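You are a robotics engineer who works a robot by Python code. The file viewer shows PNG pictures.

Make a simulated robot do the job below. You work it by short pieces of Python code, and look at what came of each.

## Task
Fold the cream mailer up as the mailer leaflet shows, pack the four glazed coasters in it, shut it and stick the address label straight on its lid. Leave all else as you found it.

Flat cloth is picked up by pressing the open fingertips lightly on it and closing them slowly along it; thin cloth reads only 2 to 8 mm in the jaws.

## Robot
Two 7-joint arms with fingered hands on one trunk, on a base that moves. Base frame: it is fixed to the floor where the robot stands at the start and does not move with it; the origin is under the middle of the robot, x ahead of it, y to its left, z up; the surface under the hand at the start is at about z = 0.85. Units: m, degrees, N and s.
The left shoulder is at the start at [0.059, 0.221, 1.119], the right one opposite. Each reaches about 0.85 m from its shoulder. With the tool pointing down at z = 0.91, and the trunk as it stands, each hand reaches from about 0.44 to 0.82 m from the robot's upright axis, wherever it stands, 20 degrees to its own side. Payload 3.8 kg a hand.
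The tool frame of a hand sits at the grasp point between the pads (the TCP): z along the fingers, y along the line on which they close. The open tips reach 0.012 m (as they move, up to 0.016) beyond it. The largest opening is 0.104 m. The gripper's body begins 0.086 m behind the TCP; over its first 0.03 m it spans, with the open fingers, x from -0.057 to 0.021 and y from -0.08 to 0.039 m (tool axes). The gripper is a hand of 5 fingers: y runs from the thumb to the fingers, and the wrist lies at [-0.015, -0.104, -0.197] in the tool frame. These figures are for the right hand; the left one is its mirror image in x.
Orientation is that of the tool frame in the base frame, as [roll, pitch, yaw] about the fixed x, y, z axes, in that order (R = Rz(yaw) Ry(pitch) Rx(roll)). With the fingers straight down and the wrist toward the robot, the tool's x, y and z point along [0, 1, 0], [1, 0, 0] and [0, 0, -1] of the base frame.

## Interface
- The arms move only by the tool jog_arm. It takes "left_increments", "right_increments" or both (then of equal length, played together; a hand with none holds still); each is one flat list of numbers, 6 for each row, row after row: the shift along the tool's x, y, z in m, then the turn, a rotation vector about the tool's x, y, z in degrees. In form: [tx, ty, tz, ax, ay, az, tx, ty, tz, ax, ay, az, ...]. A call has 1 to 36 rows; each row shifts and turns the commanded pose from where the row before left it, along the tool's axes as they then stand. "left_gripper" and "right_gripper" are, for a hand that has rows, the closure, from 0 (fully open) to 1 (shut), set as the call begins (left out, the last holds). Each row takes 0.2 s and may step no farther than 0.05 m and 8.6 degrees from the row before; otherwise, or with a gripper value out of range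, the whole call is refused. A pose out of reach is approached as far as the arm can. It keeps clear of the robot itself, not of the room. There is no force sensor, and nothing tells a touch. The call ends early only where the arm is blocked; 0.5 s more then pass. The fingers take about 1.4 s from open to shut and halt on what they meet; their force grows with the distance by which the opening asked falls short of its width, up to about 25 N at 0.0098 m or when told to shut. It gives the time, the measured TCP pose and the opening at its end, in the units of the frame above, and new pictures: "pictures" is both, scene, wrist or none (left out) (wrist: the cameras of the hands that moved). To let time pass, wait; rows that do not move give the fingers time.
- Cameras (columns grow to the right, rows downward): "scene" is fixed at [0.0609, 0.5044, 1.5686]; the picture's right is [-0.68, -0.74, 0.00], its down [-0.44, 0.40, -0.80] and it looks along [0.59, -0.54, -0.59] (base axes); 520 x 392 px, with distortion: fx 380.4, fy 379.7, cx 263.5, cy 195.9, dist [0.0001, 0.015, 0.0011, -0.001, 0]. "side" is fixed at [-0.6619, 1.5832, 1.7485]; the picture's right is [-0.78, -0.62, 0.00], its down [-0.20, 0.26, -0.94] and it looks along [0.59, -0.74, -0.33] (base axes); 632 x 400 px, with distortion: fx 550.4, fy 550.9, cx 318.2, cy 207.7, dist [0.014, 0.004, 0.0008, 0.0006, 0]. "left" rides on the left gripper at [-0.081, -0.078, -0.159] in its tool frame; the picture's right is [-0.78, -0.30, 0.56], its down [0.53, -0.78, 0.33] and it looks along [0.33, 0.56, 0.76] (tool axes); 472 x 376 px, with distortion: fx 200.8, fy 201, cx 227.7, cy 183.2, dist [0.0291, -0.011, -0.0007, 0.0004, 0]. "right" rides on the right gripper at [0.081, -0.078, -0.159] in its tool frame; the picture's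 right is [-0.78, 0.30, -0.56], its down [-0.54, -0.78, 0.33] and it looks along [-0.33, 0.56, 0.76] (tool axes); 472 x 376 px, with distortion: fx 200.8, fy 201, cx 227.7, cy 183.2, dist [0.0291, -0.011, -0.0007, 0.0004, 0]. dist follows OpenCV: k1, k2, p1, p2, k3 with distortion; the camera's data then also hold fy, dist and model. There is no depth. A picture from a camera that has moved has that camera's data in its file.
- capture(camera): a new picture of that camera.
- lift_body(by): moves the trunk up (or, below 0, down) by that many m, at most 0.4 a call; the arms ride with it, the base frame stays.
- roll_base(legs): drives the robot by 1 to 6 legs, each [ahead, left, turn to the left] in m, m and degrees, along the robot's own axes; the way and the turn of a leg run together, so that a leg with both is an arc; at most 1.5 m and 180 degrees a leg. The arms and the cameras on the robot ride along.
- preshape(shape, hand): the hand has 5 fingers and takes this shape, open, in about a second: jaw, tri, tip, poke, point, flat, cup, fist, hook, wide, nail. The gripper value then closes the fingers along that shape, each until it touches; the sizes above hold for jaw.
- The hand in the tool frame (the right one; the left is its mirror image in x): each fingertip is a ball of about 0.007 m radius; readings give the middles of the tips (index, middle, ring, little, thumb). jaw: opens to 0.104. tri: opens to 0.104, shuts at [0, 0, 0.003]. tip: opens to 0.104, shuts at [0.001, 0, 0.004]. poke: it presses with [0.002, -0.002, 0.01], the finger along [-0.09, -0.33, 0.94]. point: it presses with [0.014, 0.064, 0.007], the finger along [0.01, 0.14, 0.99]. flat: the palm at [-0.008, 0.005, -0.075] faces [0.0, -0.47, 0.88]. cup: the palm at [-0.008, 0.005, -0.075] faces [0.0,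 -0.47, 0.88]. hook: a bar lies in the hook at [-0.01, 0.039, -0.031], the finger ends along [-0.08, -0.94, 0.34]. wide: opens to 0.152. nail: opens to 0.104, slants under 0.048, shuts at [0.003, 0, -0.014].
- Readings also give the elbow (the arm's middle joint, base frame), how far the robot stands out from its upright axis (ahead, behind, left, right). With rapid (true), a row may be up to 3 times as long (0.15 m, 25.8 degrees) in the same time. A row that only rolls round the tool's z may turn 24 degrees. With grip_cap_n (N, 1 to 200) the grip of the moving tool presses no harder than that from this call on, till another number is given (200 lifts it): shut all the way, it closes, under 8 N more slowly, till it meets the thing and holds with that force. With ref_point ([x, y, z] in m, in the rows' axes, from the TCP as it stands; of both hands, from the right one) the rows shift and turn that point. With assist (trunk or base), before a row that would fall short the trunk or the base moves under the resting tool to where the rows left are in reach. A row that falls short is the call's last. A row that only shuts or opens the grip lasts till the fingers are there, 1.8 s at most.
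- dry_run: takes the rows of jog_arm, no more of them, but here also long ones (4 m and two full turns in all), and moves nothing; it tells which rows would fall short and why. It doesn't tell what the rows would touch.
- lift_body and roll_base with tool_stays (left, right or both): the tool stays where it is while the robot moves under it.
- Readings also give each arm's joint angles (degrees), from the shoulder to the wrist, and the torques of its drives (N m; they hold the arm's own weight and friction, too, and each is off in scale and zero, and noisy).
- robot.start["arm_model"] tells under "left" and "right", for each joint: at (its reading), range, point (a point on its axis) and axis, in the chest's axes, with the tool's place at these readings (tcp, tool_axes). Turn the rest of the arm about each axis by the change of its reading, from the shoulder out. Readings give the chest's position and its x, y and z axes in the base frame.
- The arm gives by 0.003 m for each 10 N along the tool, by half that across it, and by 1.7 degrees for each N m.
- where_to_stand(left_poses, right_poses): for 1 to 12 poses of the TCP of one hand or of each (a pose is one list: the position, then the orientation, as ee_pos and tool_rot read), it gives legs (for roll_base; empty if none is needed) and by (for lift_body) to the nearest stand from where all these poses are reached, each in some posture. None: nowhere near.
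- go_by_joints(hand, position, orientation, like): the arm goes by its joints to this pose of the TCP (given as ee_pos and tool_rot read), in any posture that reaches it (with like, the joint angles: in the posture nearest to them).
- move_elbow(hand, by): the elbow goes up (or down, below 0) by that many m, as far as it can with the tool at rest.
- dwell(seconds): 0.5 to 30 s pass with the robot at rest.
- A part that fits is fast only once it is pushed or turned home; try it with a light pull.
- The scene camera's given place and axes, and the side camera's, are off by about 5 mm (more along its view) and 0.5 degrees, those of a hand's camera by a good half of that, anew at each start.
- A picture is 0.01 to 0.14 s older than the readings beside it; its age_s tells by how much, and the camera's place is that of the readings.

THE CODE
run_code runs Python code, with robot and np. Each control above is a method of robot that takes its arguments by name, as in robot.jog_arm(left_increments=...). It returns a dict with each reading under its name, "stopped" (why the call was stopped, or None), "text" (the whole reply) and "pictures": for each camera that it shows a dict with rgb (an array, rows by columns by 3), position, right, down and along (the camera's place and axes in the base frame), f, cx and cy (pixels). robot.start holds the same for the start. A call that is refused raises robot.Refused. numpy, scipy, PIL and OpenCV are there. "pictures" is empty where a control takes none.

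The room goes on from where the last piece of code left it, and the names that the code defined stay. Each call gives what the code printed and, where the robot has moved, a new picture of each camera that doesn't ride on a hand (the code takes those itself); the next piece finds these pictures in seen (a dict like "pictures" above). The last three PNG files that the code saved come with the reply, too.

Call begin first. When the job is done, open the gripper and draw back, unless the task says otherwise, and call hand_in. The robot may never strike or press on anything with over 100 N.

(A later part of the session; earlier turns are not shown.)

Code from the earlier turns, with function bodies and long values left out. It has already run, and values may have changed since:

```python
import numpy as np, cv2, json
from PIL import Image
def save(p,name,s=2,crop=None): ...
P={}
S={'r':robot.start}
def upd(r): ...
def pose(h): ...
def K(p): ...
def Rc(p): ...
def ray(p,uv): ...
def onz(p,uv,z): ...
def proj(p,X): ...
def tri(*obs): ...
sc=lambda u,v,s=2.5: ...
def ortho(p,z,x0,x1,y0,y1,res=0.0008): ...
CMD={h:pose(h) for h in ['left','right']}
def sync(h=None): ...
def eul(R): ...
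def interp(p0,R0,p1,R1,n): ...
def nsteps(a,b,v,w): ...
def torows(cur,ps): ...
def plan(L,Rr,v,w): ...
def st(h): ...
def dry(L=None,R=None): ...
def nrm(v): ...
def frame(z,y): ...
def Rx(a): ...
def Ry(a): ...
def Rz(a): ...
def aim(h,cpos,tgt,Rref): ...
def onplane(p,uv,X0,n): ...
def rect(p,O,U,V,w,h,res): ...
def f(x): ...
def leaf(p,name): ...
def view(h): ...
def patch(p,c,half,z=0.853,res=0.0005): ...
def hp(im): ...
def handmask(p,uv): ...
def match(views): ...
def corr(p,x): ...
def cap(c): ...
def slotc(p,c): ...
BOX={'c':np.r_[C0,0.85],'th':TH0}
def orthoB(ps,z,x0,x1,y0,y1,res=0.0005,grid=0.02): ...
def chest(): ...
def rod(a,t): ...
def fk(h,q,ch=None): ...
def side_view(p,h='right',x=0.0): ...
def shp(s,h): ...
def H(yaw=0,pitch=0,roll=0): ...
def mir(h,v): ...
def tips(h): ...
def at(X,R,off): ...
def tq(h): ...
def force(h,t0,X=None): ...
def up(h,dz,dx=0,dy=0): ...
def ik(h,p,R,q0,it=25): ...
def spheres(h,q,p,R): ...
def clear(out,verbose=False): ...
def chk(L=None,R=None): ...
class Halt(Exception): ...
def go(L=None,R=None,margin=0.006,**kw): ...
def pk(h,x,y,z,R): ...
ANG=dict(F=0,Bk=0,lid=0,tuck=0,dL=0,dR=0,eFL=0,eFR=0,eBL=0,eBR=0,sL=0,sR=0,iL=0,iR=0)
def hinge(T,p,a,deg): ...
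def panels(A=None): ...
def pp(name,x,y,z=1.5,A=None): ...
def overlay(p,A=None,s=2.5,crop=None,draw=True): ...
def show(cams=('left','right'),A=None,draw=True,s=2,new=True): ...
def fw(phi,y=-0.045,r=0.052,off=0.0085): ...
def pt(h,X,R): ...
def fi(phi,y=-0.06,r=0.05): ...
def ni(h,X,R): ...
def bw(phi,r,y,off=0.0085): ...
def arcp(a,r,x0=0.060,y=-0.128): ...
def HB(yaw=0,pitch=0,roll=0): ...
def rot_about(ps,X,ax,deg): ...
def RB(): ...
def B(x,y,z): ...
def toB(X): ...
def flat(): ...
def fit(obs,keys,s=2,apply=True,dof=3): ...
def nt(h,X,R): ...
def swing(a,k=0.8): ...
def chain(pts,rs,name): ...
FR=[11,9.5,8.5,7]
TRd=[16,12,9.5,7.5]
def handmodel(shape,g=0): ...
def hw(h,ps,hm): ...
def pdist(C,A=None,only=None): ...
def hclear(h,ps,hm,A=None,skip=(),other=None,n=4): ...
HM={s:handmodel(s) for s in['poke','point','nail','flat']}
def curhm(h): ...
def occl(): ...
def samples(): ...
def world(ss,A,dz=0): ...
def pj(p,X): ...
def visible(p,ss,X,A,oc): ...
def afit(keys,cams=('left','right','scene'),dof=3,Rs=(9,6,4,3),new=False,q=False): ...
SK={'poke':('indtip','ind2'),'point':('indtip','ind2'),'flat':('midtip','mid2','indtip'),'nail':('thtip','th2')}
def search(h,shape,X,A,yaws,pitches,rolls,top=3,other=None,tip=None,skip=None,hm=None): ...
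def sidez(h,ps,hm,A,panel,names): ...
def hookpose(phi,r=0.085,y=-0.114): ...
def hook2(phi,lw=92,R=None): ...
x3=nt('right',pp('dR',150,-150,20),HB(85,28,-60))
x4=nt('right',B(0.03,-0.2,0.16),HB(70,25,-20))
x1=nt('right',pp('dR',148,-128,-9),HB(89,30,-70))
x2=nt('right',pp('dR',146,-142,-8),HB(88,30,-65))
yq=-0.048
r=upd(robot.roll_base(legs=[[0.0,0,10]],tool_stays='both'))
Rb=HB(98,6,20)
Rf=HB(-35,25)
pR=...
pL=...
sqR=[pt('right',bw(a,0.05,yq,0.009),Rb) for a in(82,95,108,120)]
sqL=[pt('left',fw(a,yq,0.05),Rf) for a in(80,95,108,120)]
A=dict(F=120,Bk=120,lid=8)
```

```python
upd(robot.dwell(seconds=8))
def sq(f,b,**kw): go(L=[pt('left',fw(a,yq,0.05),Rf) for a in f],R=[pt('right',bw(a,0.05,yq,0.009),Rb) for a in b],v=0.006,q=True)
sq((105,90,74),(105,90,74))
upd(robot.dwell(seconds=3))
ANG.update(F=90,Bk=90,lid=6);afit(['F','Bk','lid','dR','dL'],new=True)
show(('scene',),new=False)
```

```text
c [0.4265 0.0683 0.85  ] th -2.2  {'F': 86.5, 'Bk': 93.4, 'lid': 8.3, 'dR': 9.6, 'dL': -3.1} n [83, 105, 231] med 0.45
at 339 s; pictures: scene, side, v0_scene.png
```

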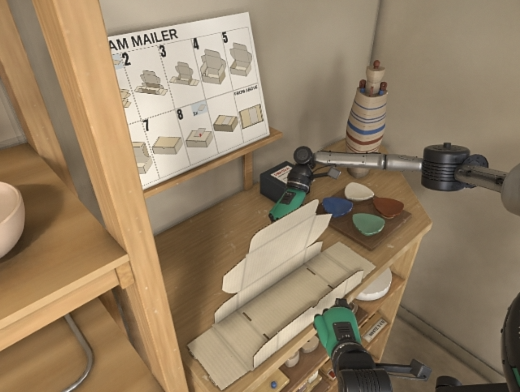

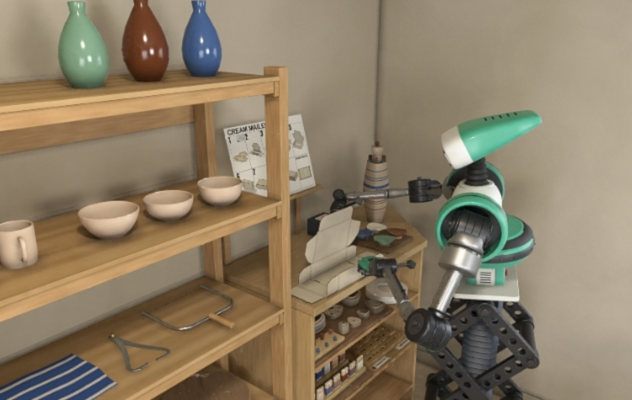

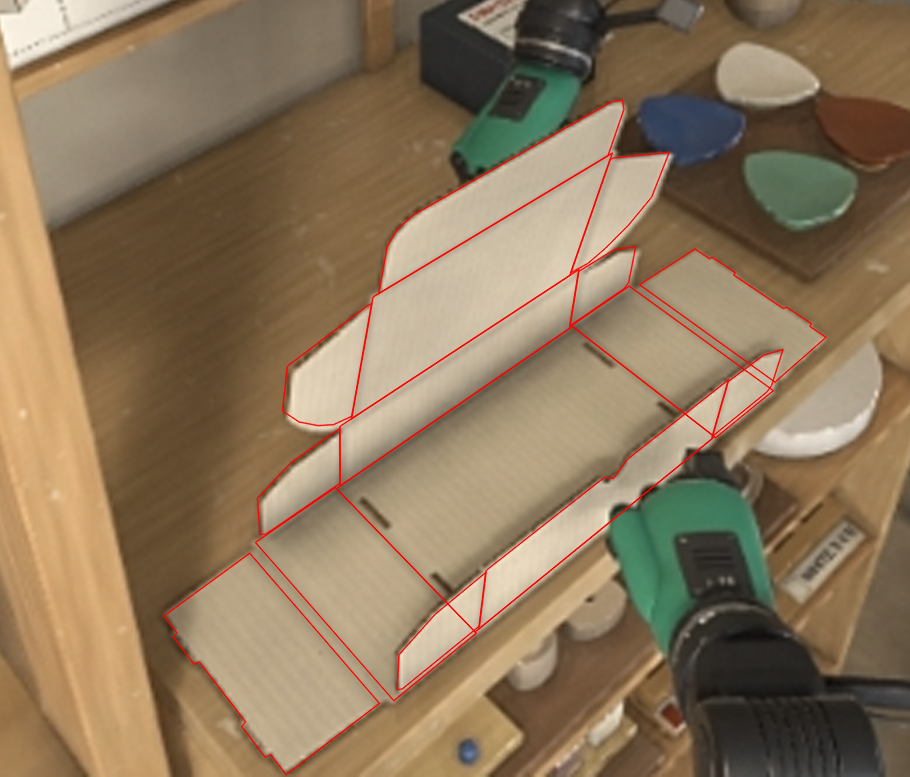

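```python
go(L=pL[::-1][1:],R=pR[::-1][1:],v=0.02,q=True)
go(L=(B(-0.08,0.04,0.13),HB(-55,15)),R=(B(-0.02,-0.23,0.17),HB(60,30)),q=True)
shp('poke','left');shp('jaw','right');go(gr=0.45,q=True)
afit(['F','Bk','lid','dR','dL'],new=True)
def lidgrip(A,s=188,y=-82,skew=8,out=0):
    T=panels(A)['lid'][0];Rl=RB()@T[:3,:3]   # lid axes: x along lid, z front normal
    R=frame(Rl[:,1],-Rl[:,2]);R=rod(Rl[:,1],np.radians(-skew))@R
    return (pp('lid',s,y-out,1.5,A),R)
RLh=HB(-75,12,12);hold=pk('left',-0.005,-0.01,0.003,RLh)
print(hclear('left',hold,HM['poke'],None,SK['poke']))
hj=handmodel('jaw',0.45);hs=handmodel('jaw',0.95)
for out in(110,60,30,0): print(out,hclear('right',lidgrip(None,out=out),hj,None,(),('left',hold,HM['poke'])))
for l in(0,-25,-55): A=dict(Bk=92,lid=l);print(l,hclear('right',lidgrip(A),hs,A,('indtip','midtip','ringtip','littip','thtip'),('left',hold,HM['poke'])))
pr=[lidgrip(None,out=110),lidgrip(None)]+[lidgrip(dict(Bk=92,lid=l)) for l in(-20,-40,-55)]
chk(L=[(hold[0]+[0,0,.11],hold[1]),hold],R=pr);dry(R=pr);
```

```text
c [0.4251 0.0686 0.85  ] th -2.4  {'F': 87.9, 'Bk': 94.6, 'lid': 6.3, 'dR': 8.3, 'dL': 1.6} n [174, 229, 186] med 0.30
[(9.7, 'floor', 'th2'), (12.7, 'table', 'th2'), (14.5, 'F', 'th0'), (18.6, 'lid', 'palm')]
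110 [(-2.1, 'coasters', 'flange'), (34.3, 'table', 'flange'), (41.0, 'dR', 'thtip'), (61.5, 'eBR', 'littip')]
60 [(-2.5, 'coasters', 'flange'), (18.5, 'dR', 'th2'), (34.3, 'table', 'flange'), (42.2, 'eBR', 'littip')]
30 [(-2.6, 'coasters', 'flange'), (15.7, 'dR', 'th1'), (27.4, 'lid', 'indtip'), (34.3, 'table', 'flange')]
0 [(-2.5, 'coasters', 'flange'), (11.2, 'dR', 'th0'), (20.9, 'eBR', 'palm'), (25.0, 'lid', 'indtip')]
0 [(0.9, 'lid', 'ind2'), (4.0, 'dR', 'th2'), (9.8, 'coasters', 'flange'), (17.4, 'Bk', 'lit2')]
-25 [(0.9, 'lid', 'ind2'), (4.0, 'dR', 'th2'), (17.0, 'Bk', 'lit2'), (18.2, 'eBR', 'lit2')]
-55 [(0.9, 'lid', 'ind2'), (4.0, 'dR', 'th2'), (15.2, 'eBR', 'palm'), (16.7, 'Bk', 'lit2')]
{'right table': (0.01, 15, 'wrist'), 'right coasters': (-0.014, 19, 'wrist'), 'right reach': (np.float64(-0.11342737634587977), 20, [np.float64(131.0), np.float64(104.0), np.float64(-147.0), np.float64(124.0), np.float64(164.0), np.float64(-6.0), np.float64(-17.0)])} {'left': array([ 52.,  15., -61.,  81.,  80., -56., -61.]), 'right': array([ 114.,   71., -146.,  104.,   63.,   14.,  149.])}
right hand would fall short: row 2, 3, 4, 5, 6 (row 2: joint 3, 5 at its end (1 is at the shoulder); short by 0.039 m and 34.0 degrees; another posture of the arm reaches the last pose; with assist the robot looks for a place from which the rows are in reach)
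right fingertips at the last pose, as now bent (base frame): [[0.562, -0.017, 0.929], [0.55, -0.016, 0.917], [0.539, -0.02, 0.904], [0.529, -0.031, 0.893], [0.507, -0.015, 0.975]]
at 348 s; pictures: scene, side
```

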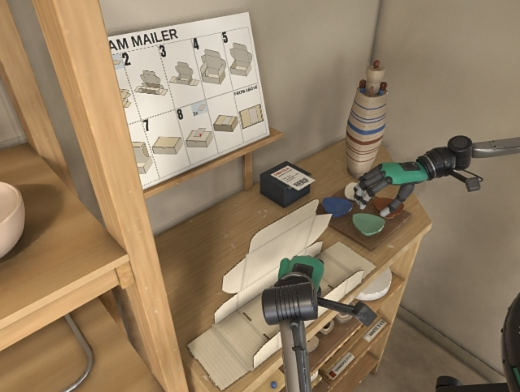

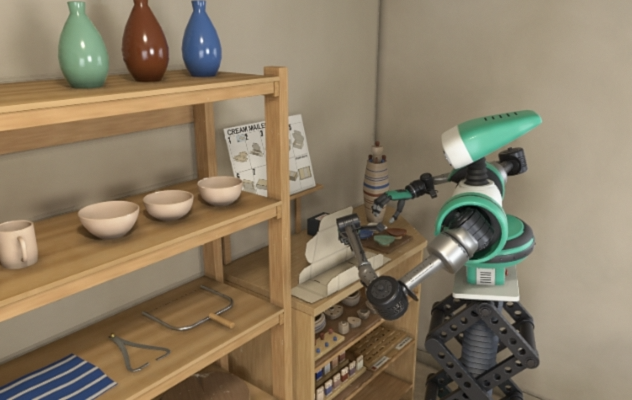

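```python
go(R=(B(-0.02,-0.21,0.15),HB(20,10)),q=True)
r=upd(robot.roll_base(legs=[[-0.01,0,-17]],tool_stays='both'));sync();print(r['robot x, y, heading'])
shp('wide','right');WT=[]
for g in(0,0.1,0.25,0.4,0.55,0.7,0.8):
    go(gr=g,q=True);upd(robot.dwell(seconds=0.5));f=np.array(S['r']['right_fingertips']);WT.append((g,f));print(g,S['r']['right_width'],f[0],f[1],f[2],f[4])
go(gr=0,q=True)
```

```text
reach warn {'right reach': (np.float64(-0.03772793155906303), 7, [np.float64(7.0), np.float64(141.0), np.float64(-33.0), np.float64(144.0), np.float64(164.0), np.float64(18.0), np.float64(-31.0)])}
t: 348.7
left_ee_pos: [0.3492, 0.1116, 0.9807]
left_tool_rot: [164.9, 0.1, 32.8]
left_width: 0.0003
left_shape: poke
left_fingertips: [[-0.0018, -0.0006, 0.0027], [0.0092, -0.0042, -0.0471], [0.0251, -0.0074, -0.0552], [0.0368, -0.0083, -0.0618], [-0.0061, -0.0027, -0.042]]
left_joint angles: [51.0, 33.4, -51.6, 112.6, 75.7, -61.6, -19.6]
left_joint torques: [12.75, -0.06, 5.69, 3.45, 0.39, 0.91, -0.05]
left_elbow: [0.0196, 0.4256, 1.0382]
right_ee_pos: [0.3969, -0.1537, 1.0127]
right_tool_rot: [157.3, -1.5, 133.1]
right_width: 0.0564
right_shape: jaw
right_fingertips: [[0.0057, 0.0361, 0.0041
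Traceback (most recent call last):
  File "code72", line 2, in <module>
    go(R=(B(-0.02,-0.21,0.15),HB(20,10)),q=True)
    ~~^^^^^^^^^^^^^^^^^^^^^^^^^^^^^^^^^^^^^^^^^^
  File "code23", line 50, in go
    if not _go(L,R,**kw): raise Halt('stopped')
                          ^^^^^^^^^^^^^^^^^^^^^
Halt: stopped
at 349 s; pictures: scene, side
```

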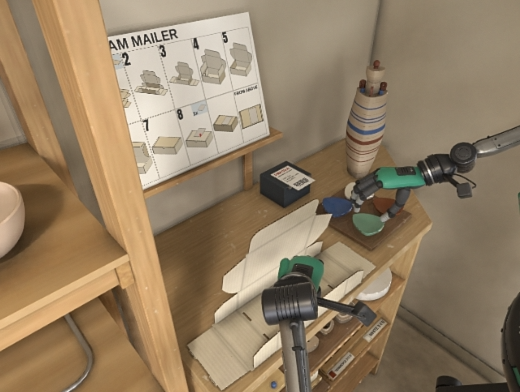

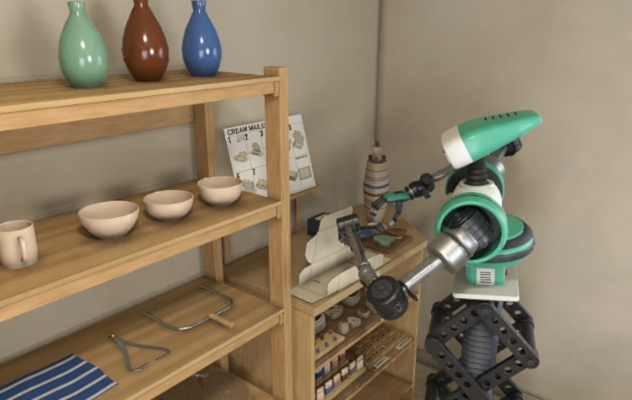

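```python
print(S['r']['text'][-700:]);st('right')
r=upd(robot.roll_base(legs=[[-0.015,0,-20]],tool_stays='both'));sync();print(r['robot x, y, heading']);st('right');st('left')
```

```text
0424, 0.0385, -0.012], [-0.0004, -0.0369, 0.0034]]
right_joint angles: [49.2, 126.3, -68.4, 143.8, 146.3, 0.1, -52.8]
right_joint torques: [1.96, 7.04, 6.56, -0.36, 0.01, 0.6, 0.06]
right_elbow: [0.0613, -0.4617, 1.3183]
right hand out of reach, approached as far as the arm can: row 3 (row 3: joint 4 at its end (1 is at the shoulder); short by 0.002 m and 3.0 degrees)
right joints allow a turn about the tool's z of: [0.0, -200.0]
trunk travel left (down, up): [-0.278, 0.178]
robot x, y, heading: [-0.0602, 0.0011, 22.1]
stands out: [0.481, 0.386, 0.436, 0.541]
chest position: [-0.0636, -0.0017, 1.2075]
chest axes: [[0.9236, 0.3739, -0.0842], [-0.3753, 0.9269, 0.0001], [0.078, 0.0315, 0.9965]]
right p [ 0.3969 -0.1537  1.0127] err mm [0. 0. 0.] rot err [0. 0. 0.] w 0.0564 q [49.2, 126.3, -68.4, 143.8, 146.3, 0.1, -52.8] elb [0.0613, -0.4617, 1.3183]
[-0.0743, -0.0046, 2.3]
right p [ 0.3977 -0.1532  1.0129] err mm [0. 0. 0.] rot err [0. 0. 0.] w 0.0564 q [-21.7, 120.2, 8.5, 128.2, 150.5, 3.1, -46.9] elb [0.0716, -0.4701, 1.3247]
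left p [0.3482 0.1128 0.9804] err mm [0. 0. 0.] rot err [0. 0. 0.] w 0.0003 q [36.0, 61.6, -36.8, 126.6, 78.3, -50.8, -11.5] elb [0.0431, 0.4702, 1.0843]
at 352 s; pictures: scene, side
```

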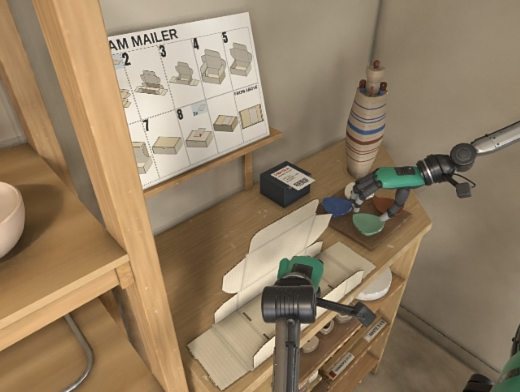

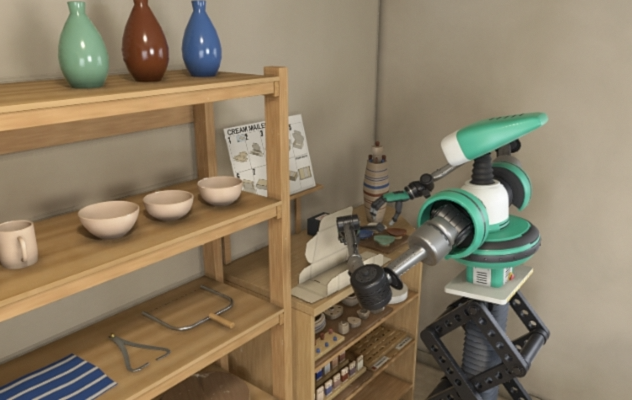

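```python
r=upd(robot.go_by_joints(hand='right',position=[0.39,-0.17,1.06],orientation=list(eul(H(20,10))),like=[55,50,-45,120,45,-70,35]));sync('right');st('right')
shp('wide','right');WT=[]
for g in(0,0.1,0.25,0.4,0.55,0.7,0.8):
    go(gr=g,q=True);upd(robot.dwell(seconds=0.5));f=np.array(S['r']['right_fingertips']);WT.append((g,f));print(g,S['r']['right_width'],f[0],f[1],f[2],f[4])
go(gr=0,q=True)
```

```text
right p [ 0.3905 -0.1696  1.0595] err mm [0. 0. 0.] rot err [0. 0. 0.] w 0.0564 q [41.0, 62.8, -26.3, 133.7, 54.6, -76.1, 36.2] elb [0.0861, -0.474, 1.1079]
0 0.1519 [ 0.006   0.0823 -0.0141] [-0.0102  0.0831 -0.0131] [-0.0278  0.083  -0.0162] [ 0.0009 -0.0834 -0.0144]
0.1 0.1372 [ 0.0057  0.0749 -0.0082] [-0.0106  0.076  -0.0072] [-0.0278  0.0768 -0.0116] [ 0.0001 -0.0754 -0.0074]
0.25 0.113 [ 0.0059  0.0633 -0.0001] [-0.011   0.0645  0.0018] [-0.0284  0.0653 -0.0018] [-0.0007 -0.0633 -0.0015]
0.4 0.0922 [0.0061 0.0528 0.0039] [-0.0112  0.0535  0.0042] [-0.0281  0.0534  0.0007] [-0.0003 -0.0524  0.0032]
0.55 0.0692 [0.0062 0.0409 0.0045] [-0.0103  0.041   0.0035] [-0.0267  0.0426 -0.0002] [ 0.     -0.0426  0.0028]
0.7 0.0459 [0.0057 0.0304 0.0039] [-0.0117  0.0297  0.0037] [-0.0271  0.031   0.0002] [ 0.0005 -0.0301  0.0025]
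0.8 0.0303 [0.0059 0.0223 0.0046] [-0.0107  0.0227  0.0037] [-0.0263  0.0227  0.0009] [ 0.0005 -0.0227  0.0035]
at 371 s; pictures: scene, side
```

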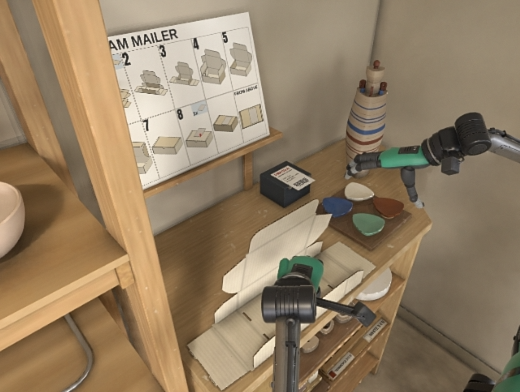

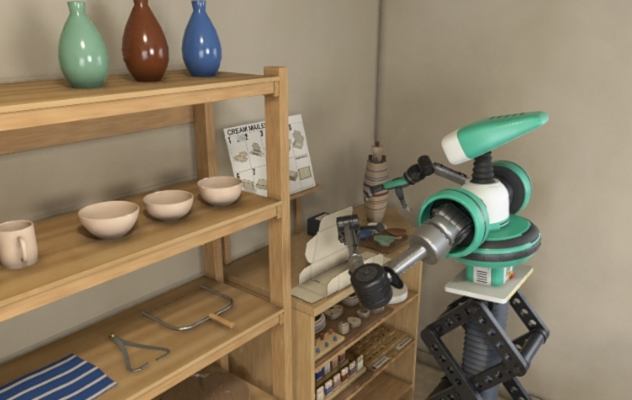

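```python
def widemodel(g):
    if g>=0.316: return handmodel('jaw',(g-0.316)/0.684)
    k=g/0.316;L_=lambda a,b:[tuple(np.array(p)*(1-k)+np.array(q)*k) for p,q in zip(a,b)]
    o=chain(L_([(6,-33,-97),(3,-55,-55),(1,-77,-30),(0,-83,-14)],[(6,-33,-97),(3,-44,-50),(1,-57,-16),(0,-60,2)]),TRd,'th')
    for n,x,dz in[('ind',6,0),('mid',-11,0),('ring',-28,-3),('lit',-43,-17)]: o+=chain(L_([(x,29,-78),(x,69,-51+dz/2),(x,80,-28+dz),(x,83,-14+dz)],[(x,29,-78),(x,62,-40+dz/2),(x,62,-12+dz),(x,59,3+dz)]),FR,n)
    b=handmodel('poke');ix=[i for i,n in enumerate(b[0]) if n in('palm','flange','cam')]
    return [s[0] for s in o]+[b[0][i] for i in ix],np.vstack([np.array([s[1] for s in o])/1000,b[1][ix]]),np.r_[np.array([s[2] for s in o])/1000,b[2][ix]]
_curhm=curhm
def curhm(h):
    if S['r'][h+'_shape']=='wide': return widemodel(float(np.clip(1-S['r'][h+'_width']/0.152,0,1)))
    return _curhm(h)
WG=np.array([w[0] for w in WT]);WS=np.array([(w[1][0][1]-w[1][4][1])/2 for w in WT]);WZ=np.array([(w[1][0][2]+w[1][4][2])/2 for w in WT])
def earpose(h,th,u=0.042,z=0.042,roll=15,span=None,yo=0):
    sg=1 if h=='left' else -1;t=np.radians(th);s=span or 0.066-u*np.sin(t)+0.0085*np.cos(t);y=0.105+u*np.cos(t)+0.0085*np.sin(t)+yo
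    g=float(np.interp(-s,-WS,WG));R=HB(sg*np.degrees(np.arctan(0.003/s)),0,-sg*roll)
    return at(B(0,sg*y,z),R,mir(h,[0.003,0,np.interp(g,WG,WZ)])),g
afit(['F','Bk','lid','dR','dL'],new=True)
RLh=HB(-70,12,12);hold=pk('left',-0.005,0.05,0.003,RLh)
print(hclear('left',hold,HM['poke'],None,SK['poke']))
steps=[(-12,0.045,22),(0,0.042,22),(15,0.04,22),(30,0.038,20),(50,0.036,15),(70,0.036,12),(90,0.036,10),(105,0.036,10),(120,0.036,10)]
for th,z,ro in steps:
    ps,g=earpose('right',th,z=z,roll=ro);print(th,round(g,2),hclear('right',ps,widemodel(g),dict(eFR=max(th,0),eBR=max(th,0)),(),('left',hold,HM['poke']),5))
pr=[earpose('right',th,z=z,roll=ro)[0] for th,z,ro in steps];chk(L=hold,R=pr);dry(R=pr);
```

```text
c [0.4254 0.0686 0.85  ] th -2.6  {'F': 87.7, 'Bk': 94.6, 'lid': 6.2, 'dR': 9.0, 'dL': 2.0} n [175, 151, 178] med 0.26
[(9.7, 'floor', 'th2'), (10.8, 'F', 'th0'), (12.7, 'table', 'th2'), (13.4, 'eFL', 'th0')]
-12 0.0 [(-1.4, 'eFR', 'th2'), (7.7, 'eBR', 'mid2'), (12.6, 'dR', 'ind0'), (28.9, 'table', 'ringtip'), (29.8, 'sR', 'ringtip')]
0 0.11 [(-5.9, 'eFR', 'th2'), (1.7, 'eBR', 'mid2'), (15.5, 'dR', 'ind0'), (25.6, 'iR', 'ringtip'), (26.1, 'sR', 'ringtip')]
15 0.25 [(-4.4, 'eFR', 'th2'), (3.8, 'eBR', 'indtip'), (16.7, 'dR', 'ind0'), (20.9, 'iR', 'ringtip'), (22.9, 'sR', 'ringtip')]
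30 0.4 [(-2.0, 'eFR', 'th2'), (2.7, 'eBR', 'indtip'), (11.9, 'dR', 'ind0'), (20.6, 'iR', 'ringtip'), (22.0, 'sR', 'ringtip')]
50 0.58 [(-1.3, 'eFR', 'thtip'), (1.2, 'eBR', 'indtip'), (4.1, 'dR', 'ind0'), (21.1, 'sR', 'ringtip'), (21.5, 'iR', 'ringtip')]
70 0.71 [(-0.9, 'eFR', 'thtip'), (0.4, 'eBR', 'indtip'), (2.8, 'dR', 'ind0'), (22.2, 'sR', 'ringtip'), (25.2, 'table', 'ringtip')]
90 0.78 [(-0.7, 'eFR', 'th2'), (-0.1, 'eBR', 'indtip'), (4.9, 'dR', 'mid0'), (22.4, 'Bk', 'ind1'), (23.8, 'sR', 'midtip')]
105 0.79 [(-1.2, 'eFR', 'th2'), (-0.8, 'eBR', 'ind2'), (6.3, 'dR', 'mid0'), (17.6, 'lid', 'ind0'), (19.7, 'Bk', 'ind1')]
120 0.76 [(-3.3, 'eBR', 'ind1'), (-1.7, 'eFR', 'th1'), (6.1, 'dR', 'mid1'), (11.6, 'lid', 'ind0'), (15.4, 'Bk', 'mid1')]
{} {'left': array([ 37.,  46., -46.,  99.,  82., -48., -54.]), 'right': array([ 38.,  26., -51., 111.,  13., -87.,  69.])}
every row is in reach
right fingertips at the last pose, as now bent (base frame): [[0.503, -0.037, 0.906], [0.5, -0.053, 0.901], [0.499, -0.071, 0.902], [0.488, -0.089, 0.918], [0.337, -0.016, 0.904]]
at 371 s; pictures: scene, side
```

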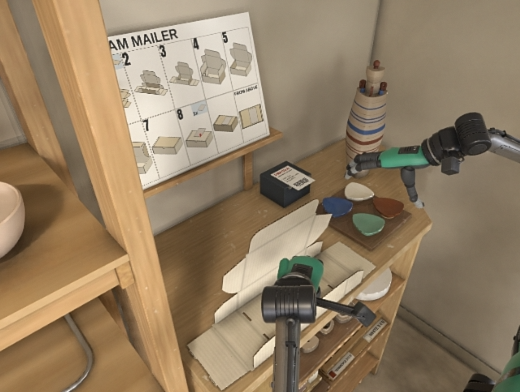

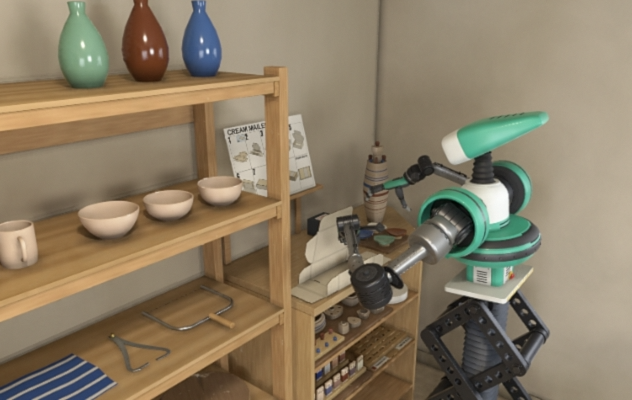

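```python
go(L=(hold[0]+[0,0,.11],hold[1]),q=True);go(L=hold,v=0.012,q=True)
def shiftB(ps,x=0,y=0,z=0): return (ps[0]+RB()@np.array([x,y,z]),ps[1])
def earstep(h,th,z,ro,dx=-0.002,**kw):
    ps,g=earpose(h,th,z=z,roll=ro,**kw);ps=shiftB(ps,dx)
    go(**({'L':ps,'gl':g} if h=='left' else {'R':ps,'gr':g}),v=0.004,w=2,q=True)
e0=shiftB(earpose('right',-12,z=0.045,roll=22)[0],-0.003)
go(R=shiftB(e0,0,-0.04,0.05),gr=0,q=True);go(R=shiftB(e0,0,-0.03,0.0),v=0.012,q=True);go(R=e0,v=0.008,q=True)
Image.fromarray(overlay(cap('right'),None,2)).save('a.png')
for th,z,ro in steps[1:5]: earstep('right',th,z,ro)
ANG.update(eFR=50,eBR=48);afit(['F','Bk','lid','eFR','eBR'],new=True)
show(('right','scene'),new=False)
```

```text
c [0.4259 0.0654 0.85  ] th -2.8  {'F': 83.9, 'Bk': 105.9, 'lid': -9.9, 'eFR': 51.9, 'eBR': 30.5} n [62, 57, 90] med 0.72
at 385 s; pictures: scene, side, a.png, v0_right.png, v1_scene.png
```

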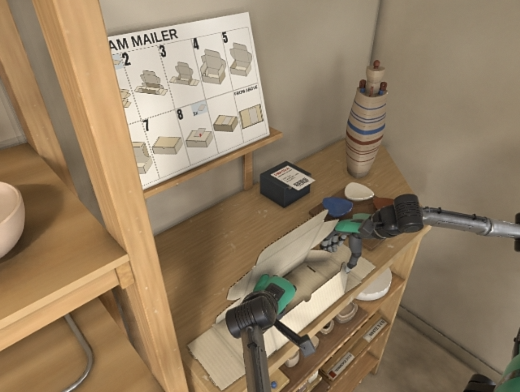

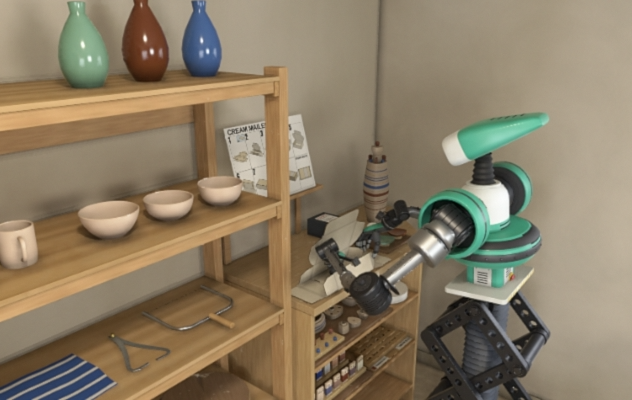

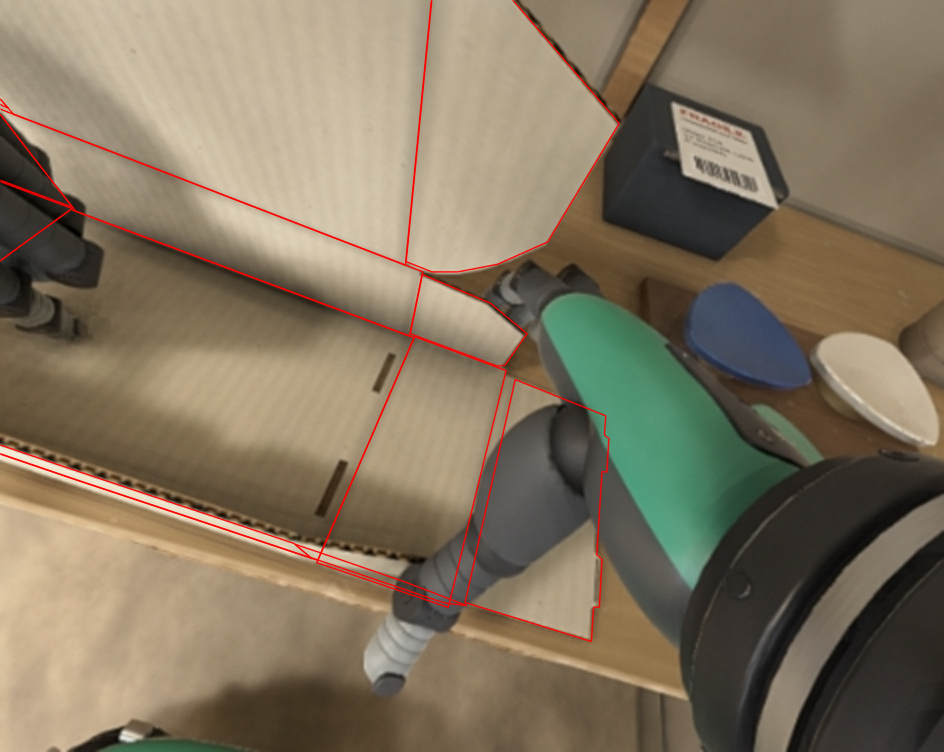

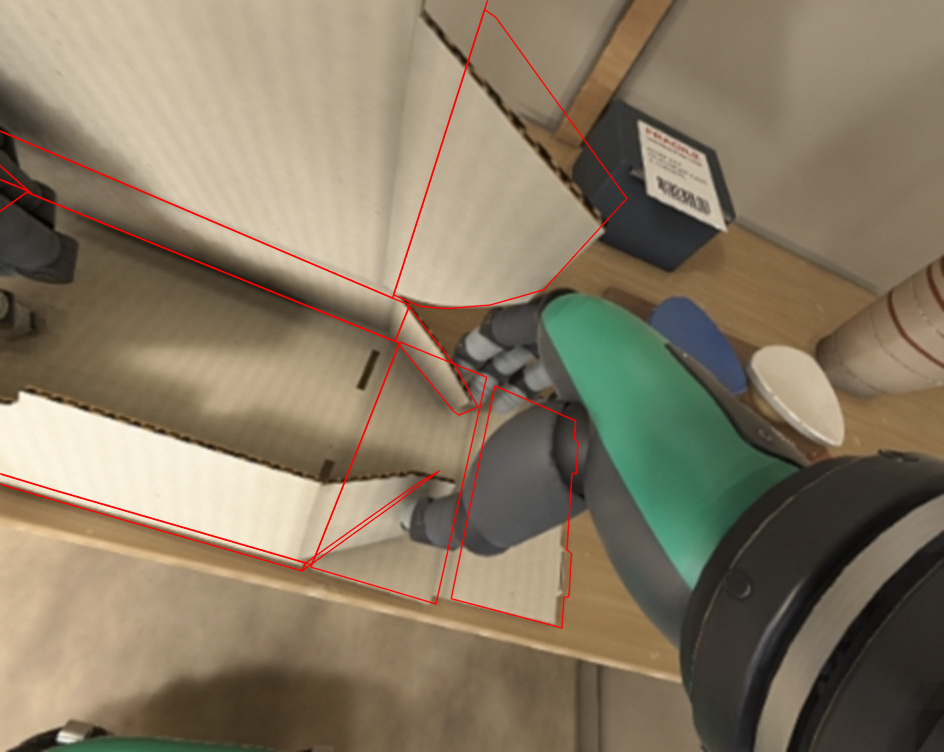

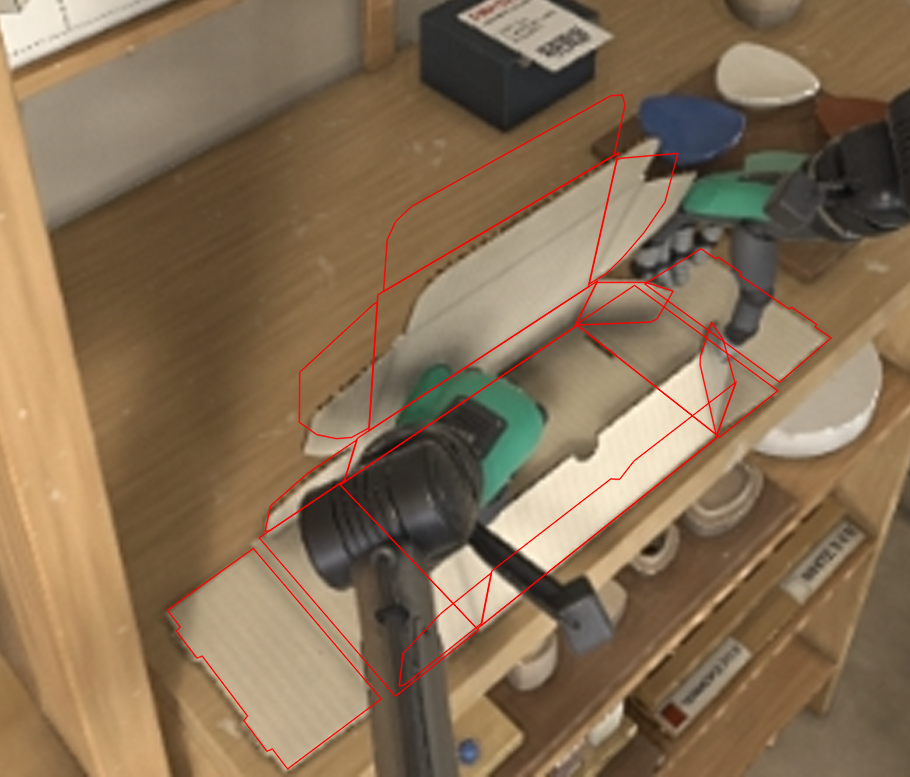

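```python
BOX['c'][:2]=[0.4254,0.0686];BOX['th']=-2.6
earstep('right',25,0.038,18,yo=0.004)
earstep('right',25,0.017,12,yo=0.004)
ANG.update(F=100,Bk=100,lid=8,eFR=20,eBR=20);afit(['F','Bk','lid','eFR','eBR'],new=True)
Image.fromarray(overlay(P['right'],None,2)).save('a.png')
for th in(35,45,55): earstep('right',th,0.016,10)
ANG.update(F=98,Bk=102,eFR=48,eBR=46);afit(['F','Bk','lid','eFR','eBR'],new=True)
show(('right','scene'),new=False)
```

```text
c [0.4251 0.0699 0.85  ] th -3.1  {'F': 89.7, 'Bk': 93.7, 'lid': 16.2, 'eFR': 29.1, 'eBR': 25.7} n [98, 53, 117] med 0.45
c [0.4248 0.0693 0.85  ] th -3.1  {'F': 85.9, 'Bk': 91.1, 'lid': 34.0, 'eFR': 60.8, 'eBR': 59.0} n [95, 62, 119] med 0.45
at 392 s; pictures: scene, side, a.png, v0_right.png, v1_scene.png
```

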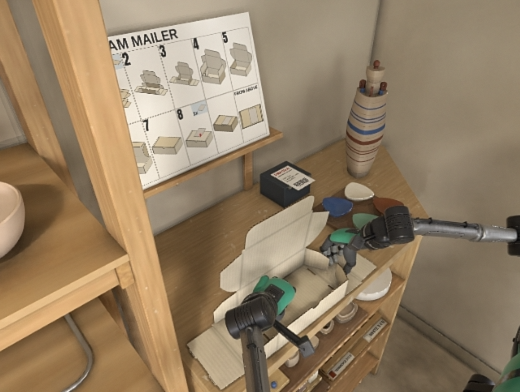

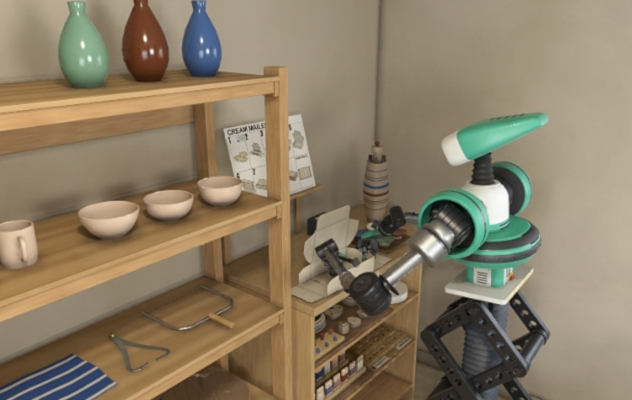

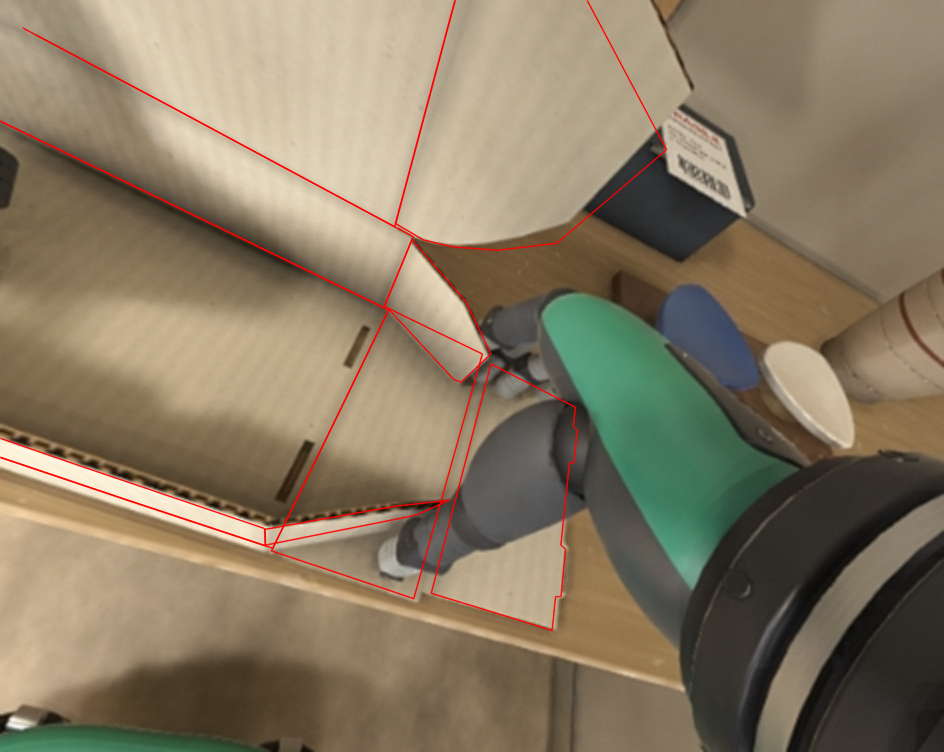

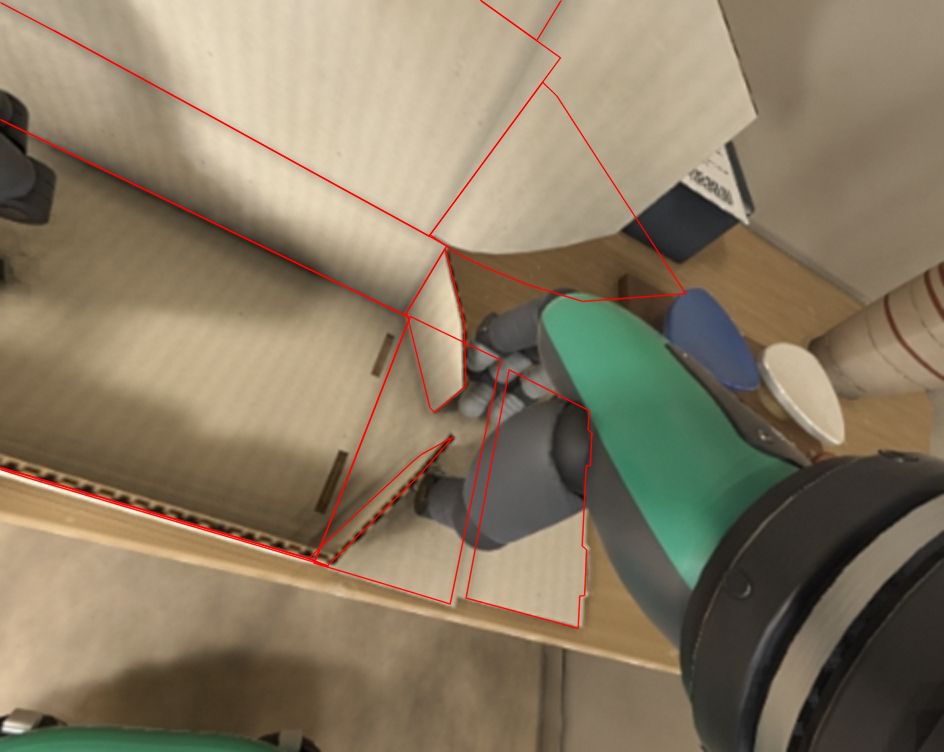

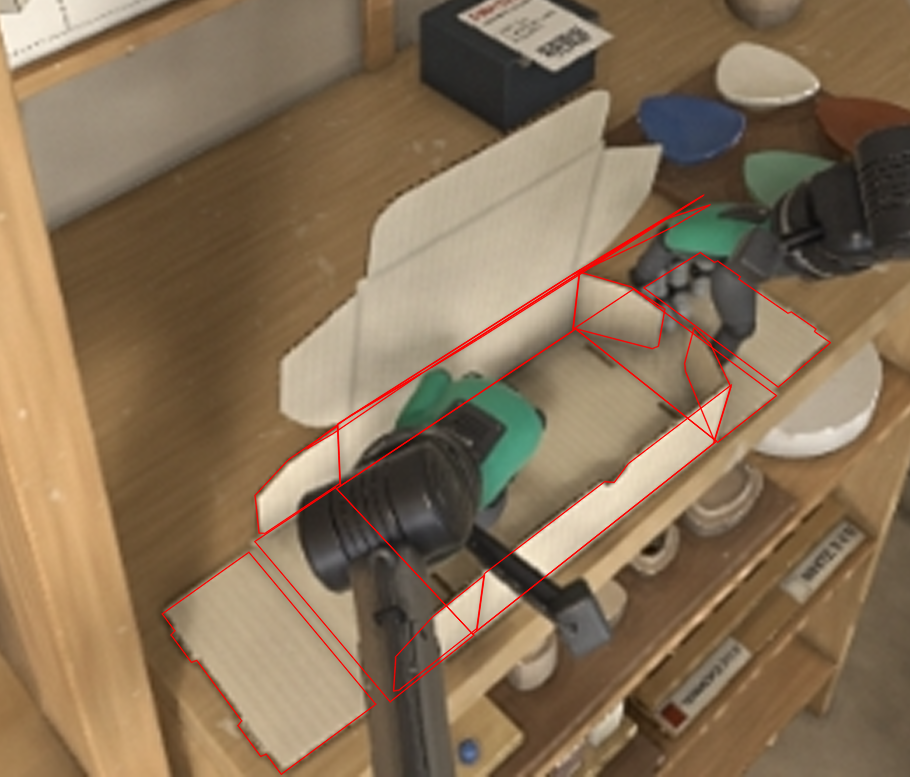

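```python
ANG['lid']=7
for th,z in((65,0.018),(78,0.024),(90,0.032),(102,0.036),(113,0.036)): earstep('right',th,z,10)
ANG.update(F=87,Bk=91,eFR=114,eBR=114);afit(['F','Bk','lid','eFR','eBR'],new=True)
show(('right','left'),new=False)
```

```text
c [0.4246 0.0686 0.85  ] th -3.0  {'F': 86.1, 'Bk': 83.8, 'lid': 19.5, 'eFR': 118.5, 'eBR': 109.0} n [69, 51, 105] med 0.42
at 399 s; pictures: scene, side, v0_right.png, v1_left.png
```

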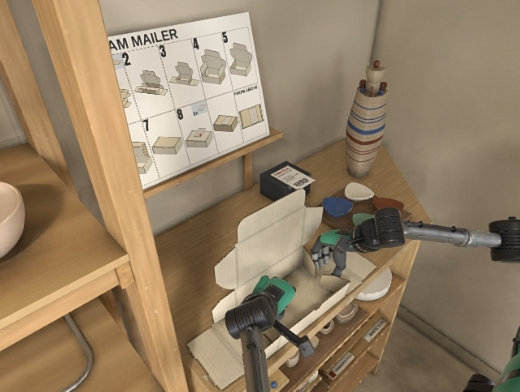

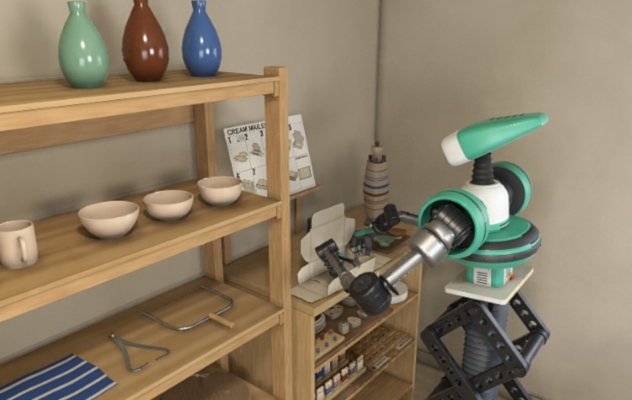

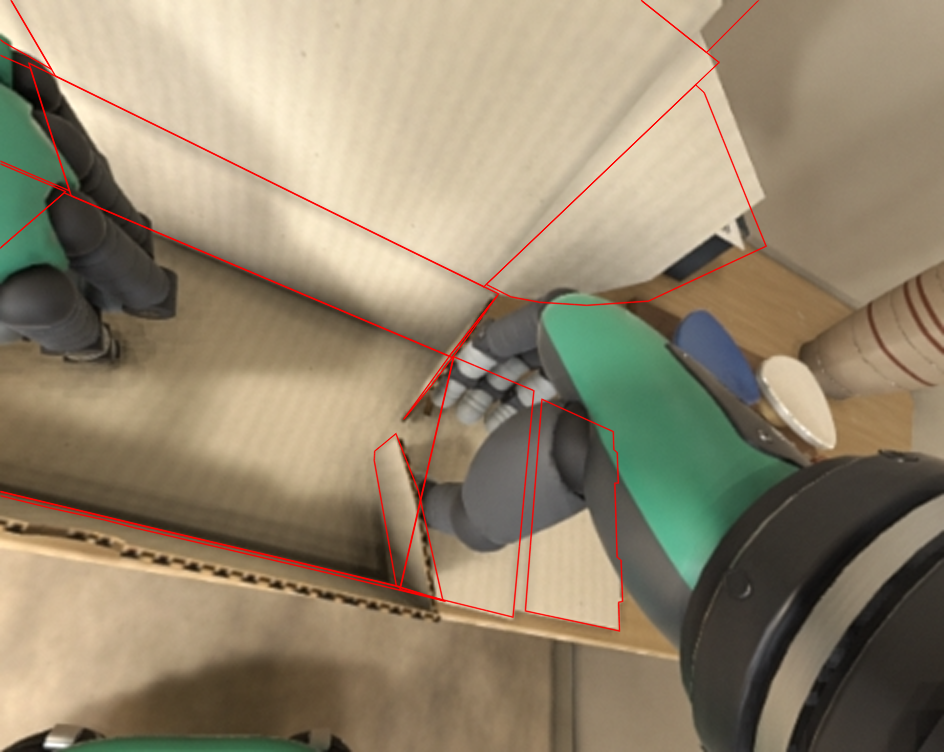

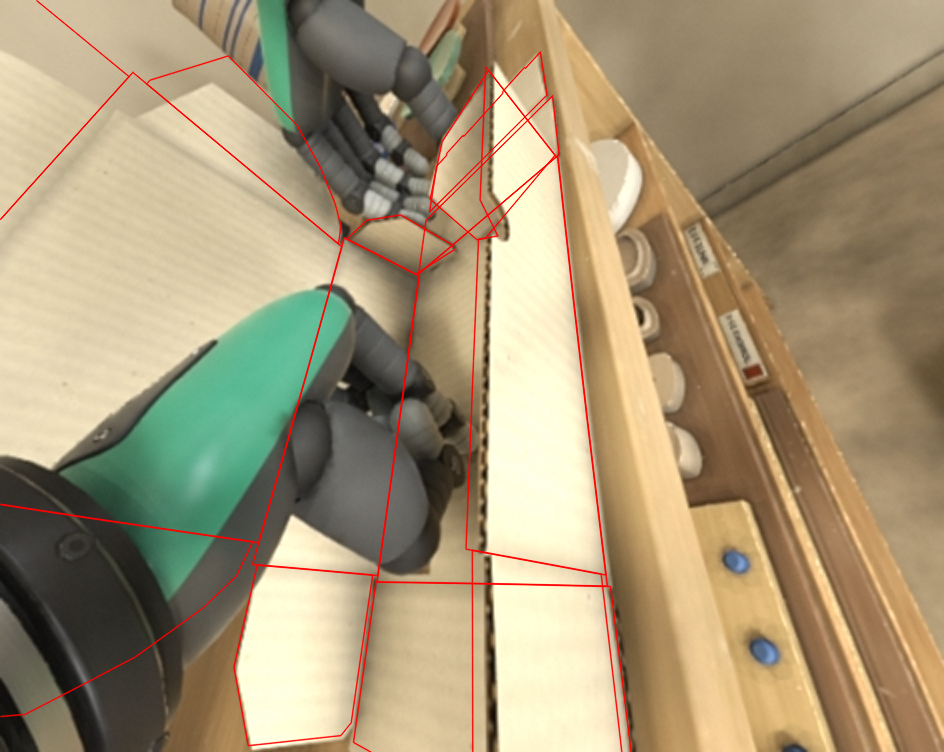

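```python
c=CMD['right'];c=rot_about(c,tips('right')[4],[0,0,1],6);go(R=shiftB(c,0,0.001),v=0.003,q=True)
upd(robot.dwell(seconds=6))
ANG.update(F=81,Bk=84,lid=6);afit(['F','Bk','eFR','eBR'],new=True)
go(R=shiftB(CMD['right'],0,-0.045,0.01),v=0.008,q=True)
upd(robot.dwell(seconds=2))
ANG.update(F=86,Bk=91,lid=6,eFR=92,eBR=92);afit(['F','Bk','eFR','eBR'],new=True)
show(('right','scene'),new=False)
```

```text
c [0.4244 0.0686 0.85  ] th -3.0  {'F': 79.2, 'Bk': 83.9, 'eFR': 113.9, 'eBR': 109.4} n [96, 55, 143] med 0.37
c [0.4245 0.0688 0.85  ] th -3.0  {'F': 84.8, 'Bk': 84.1, 'eFR': 86.4, 'eBR': 89.3} n [90, 83, 144] med 0.36
at 409 s; pictures: scene, side, v0_right.png, v1_scene.png
```

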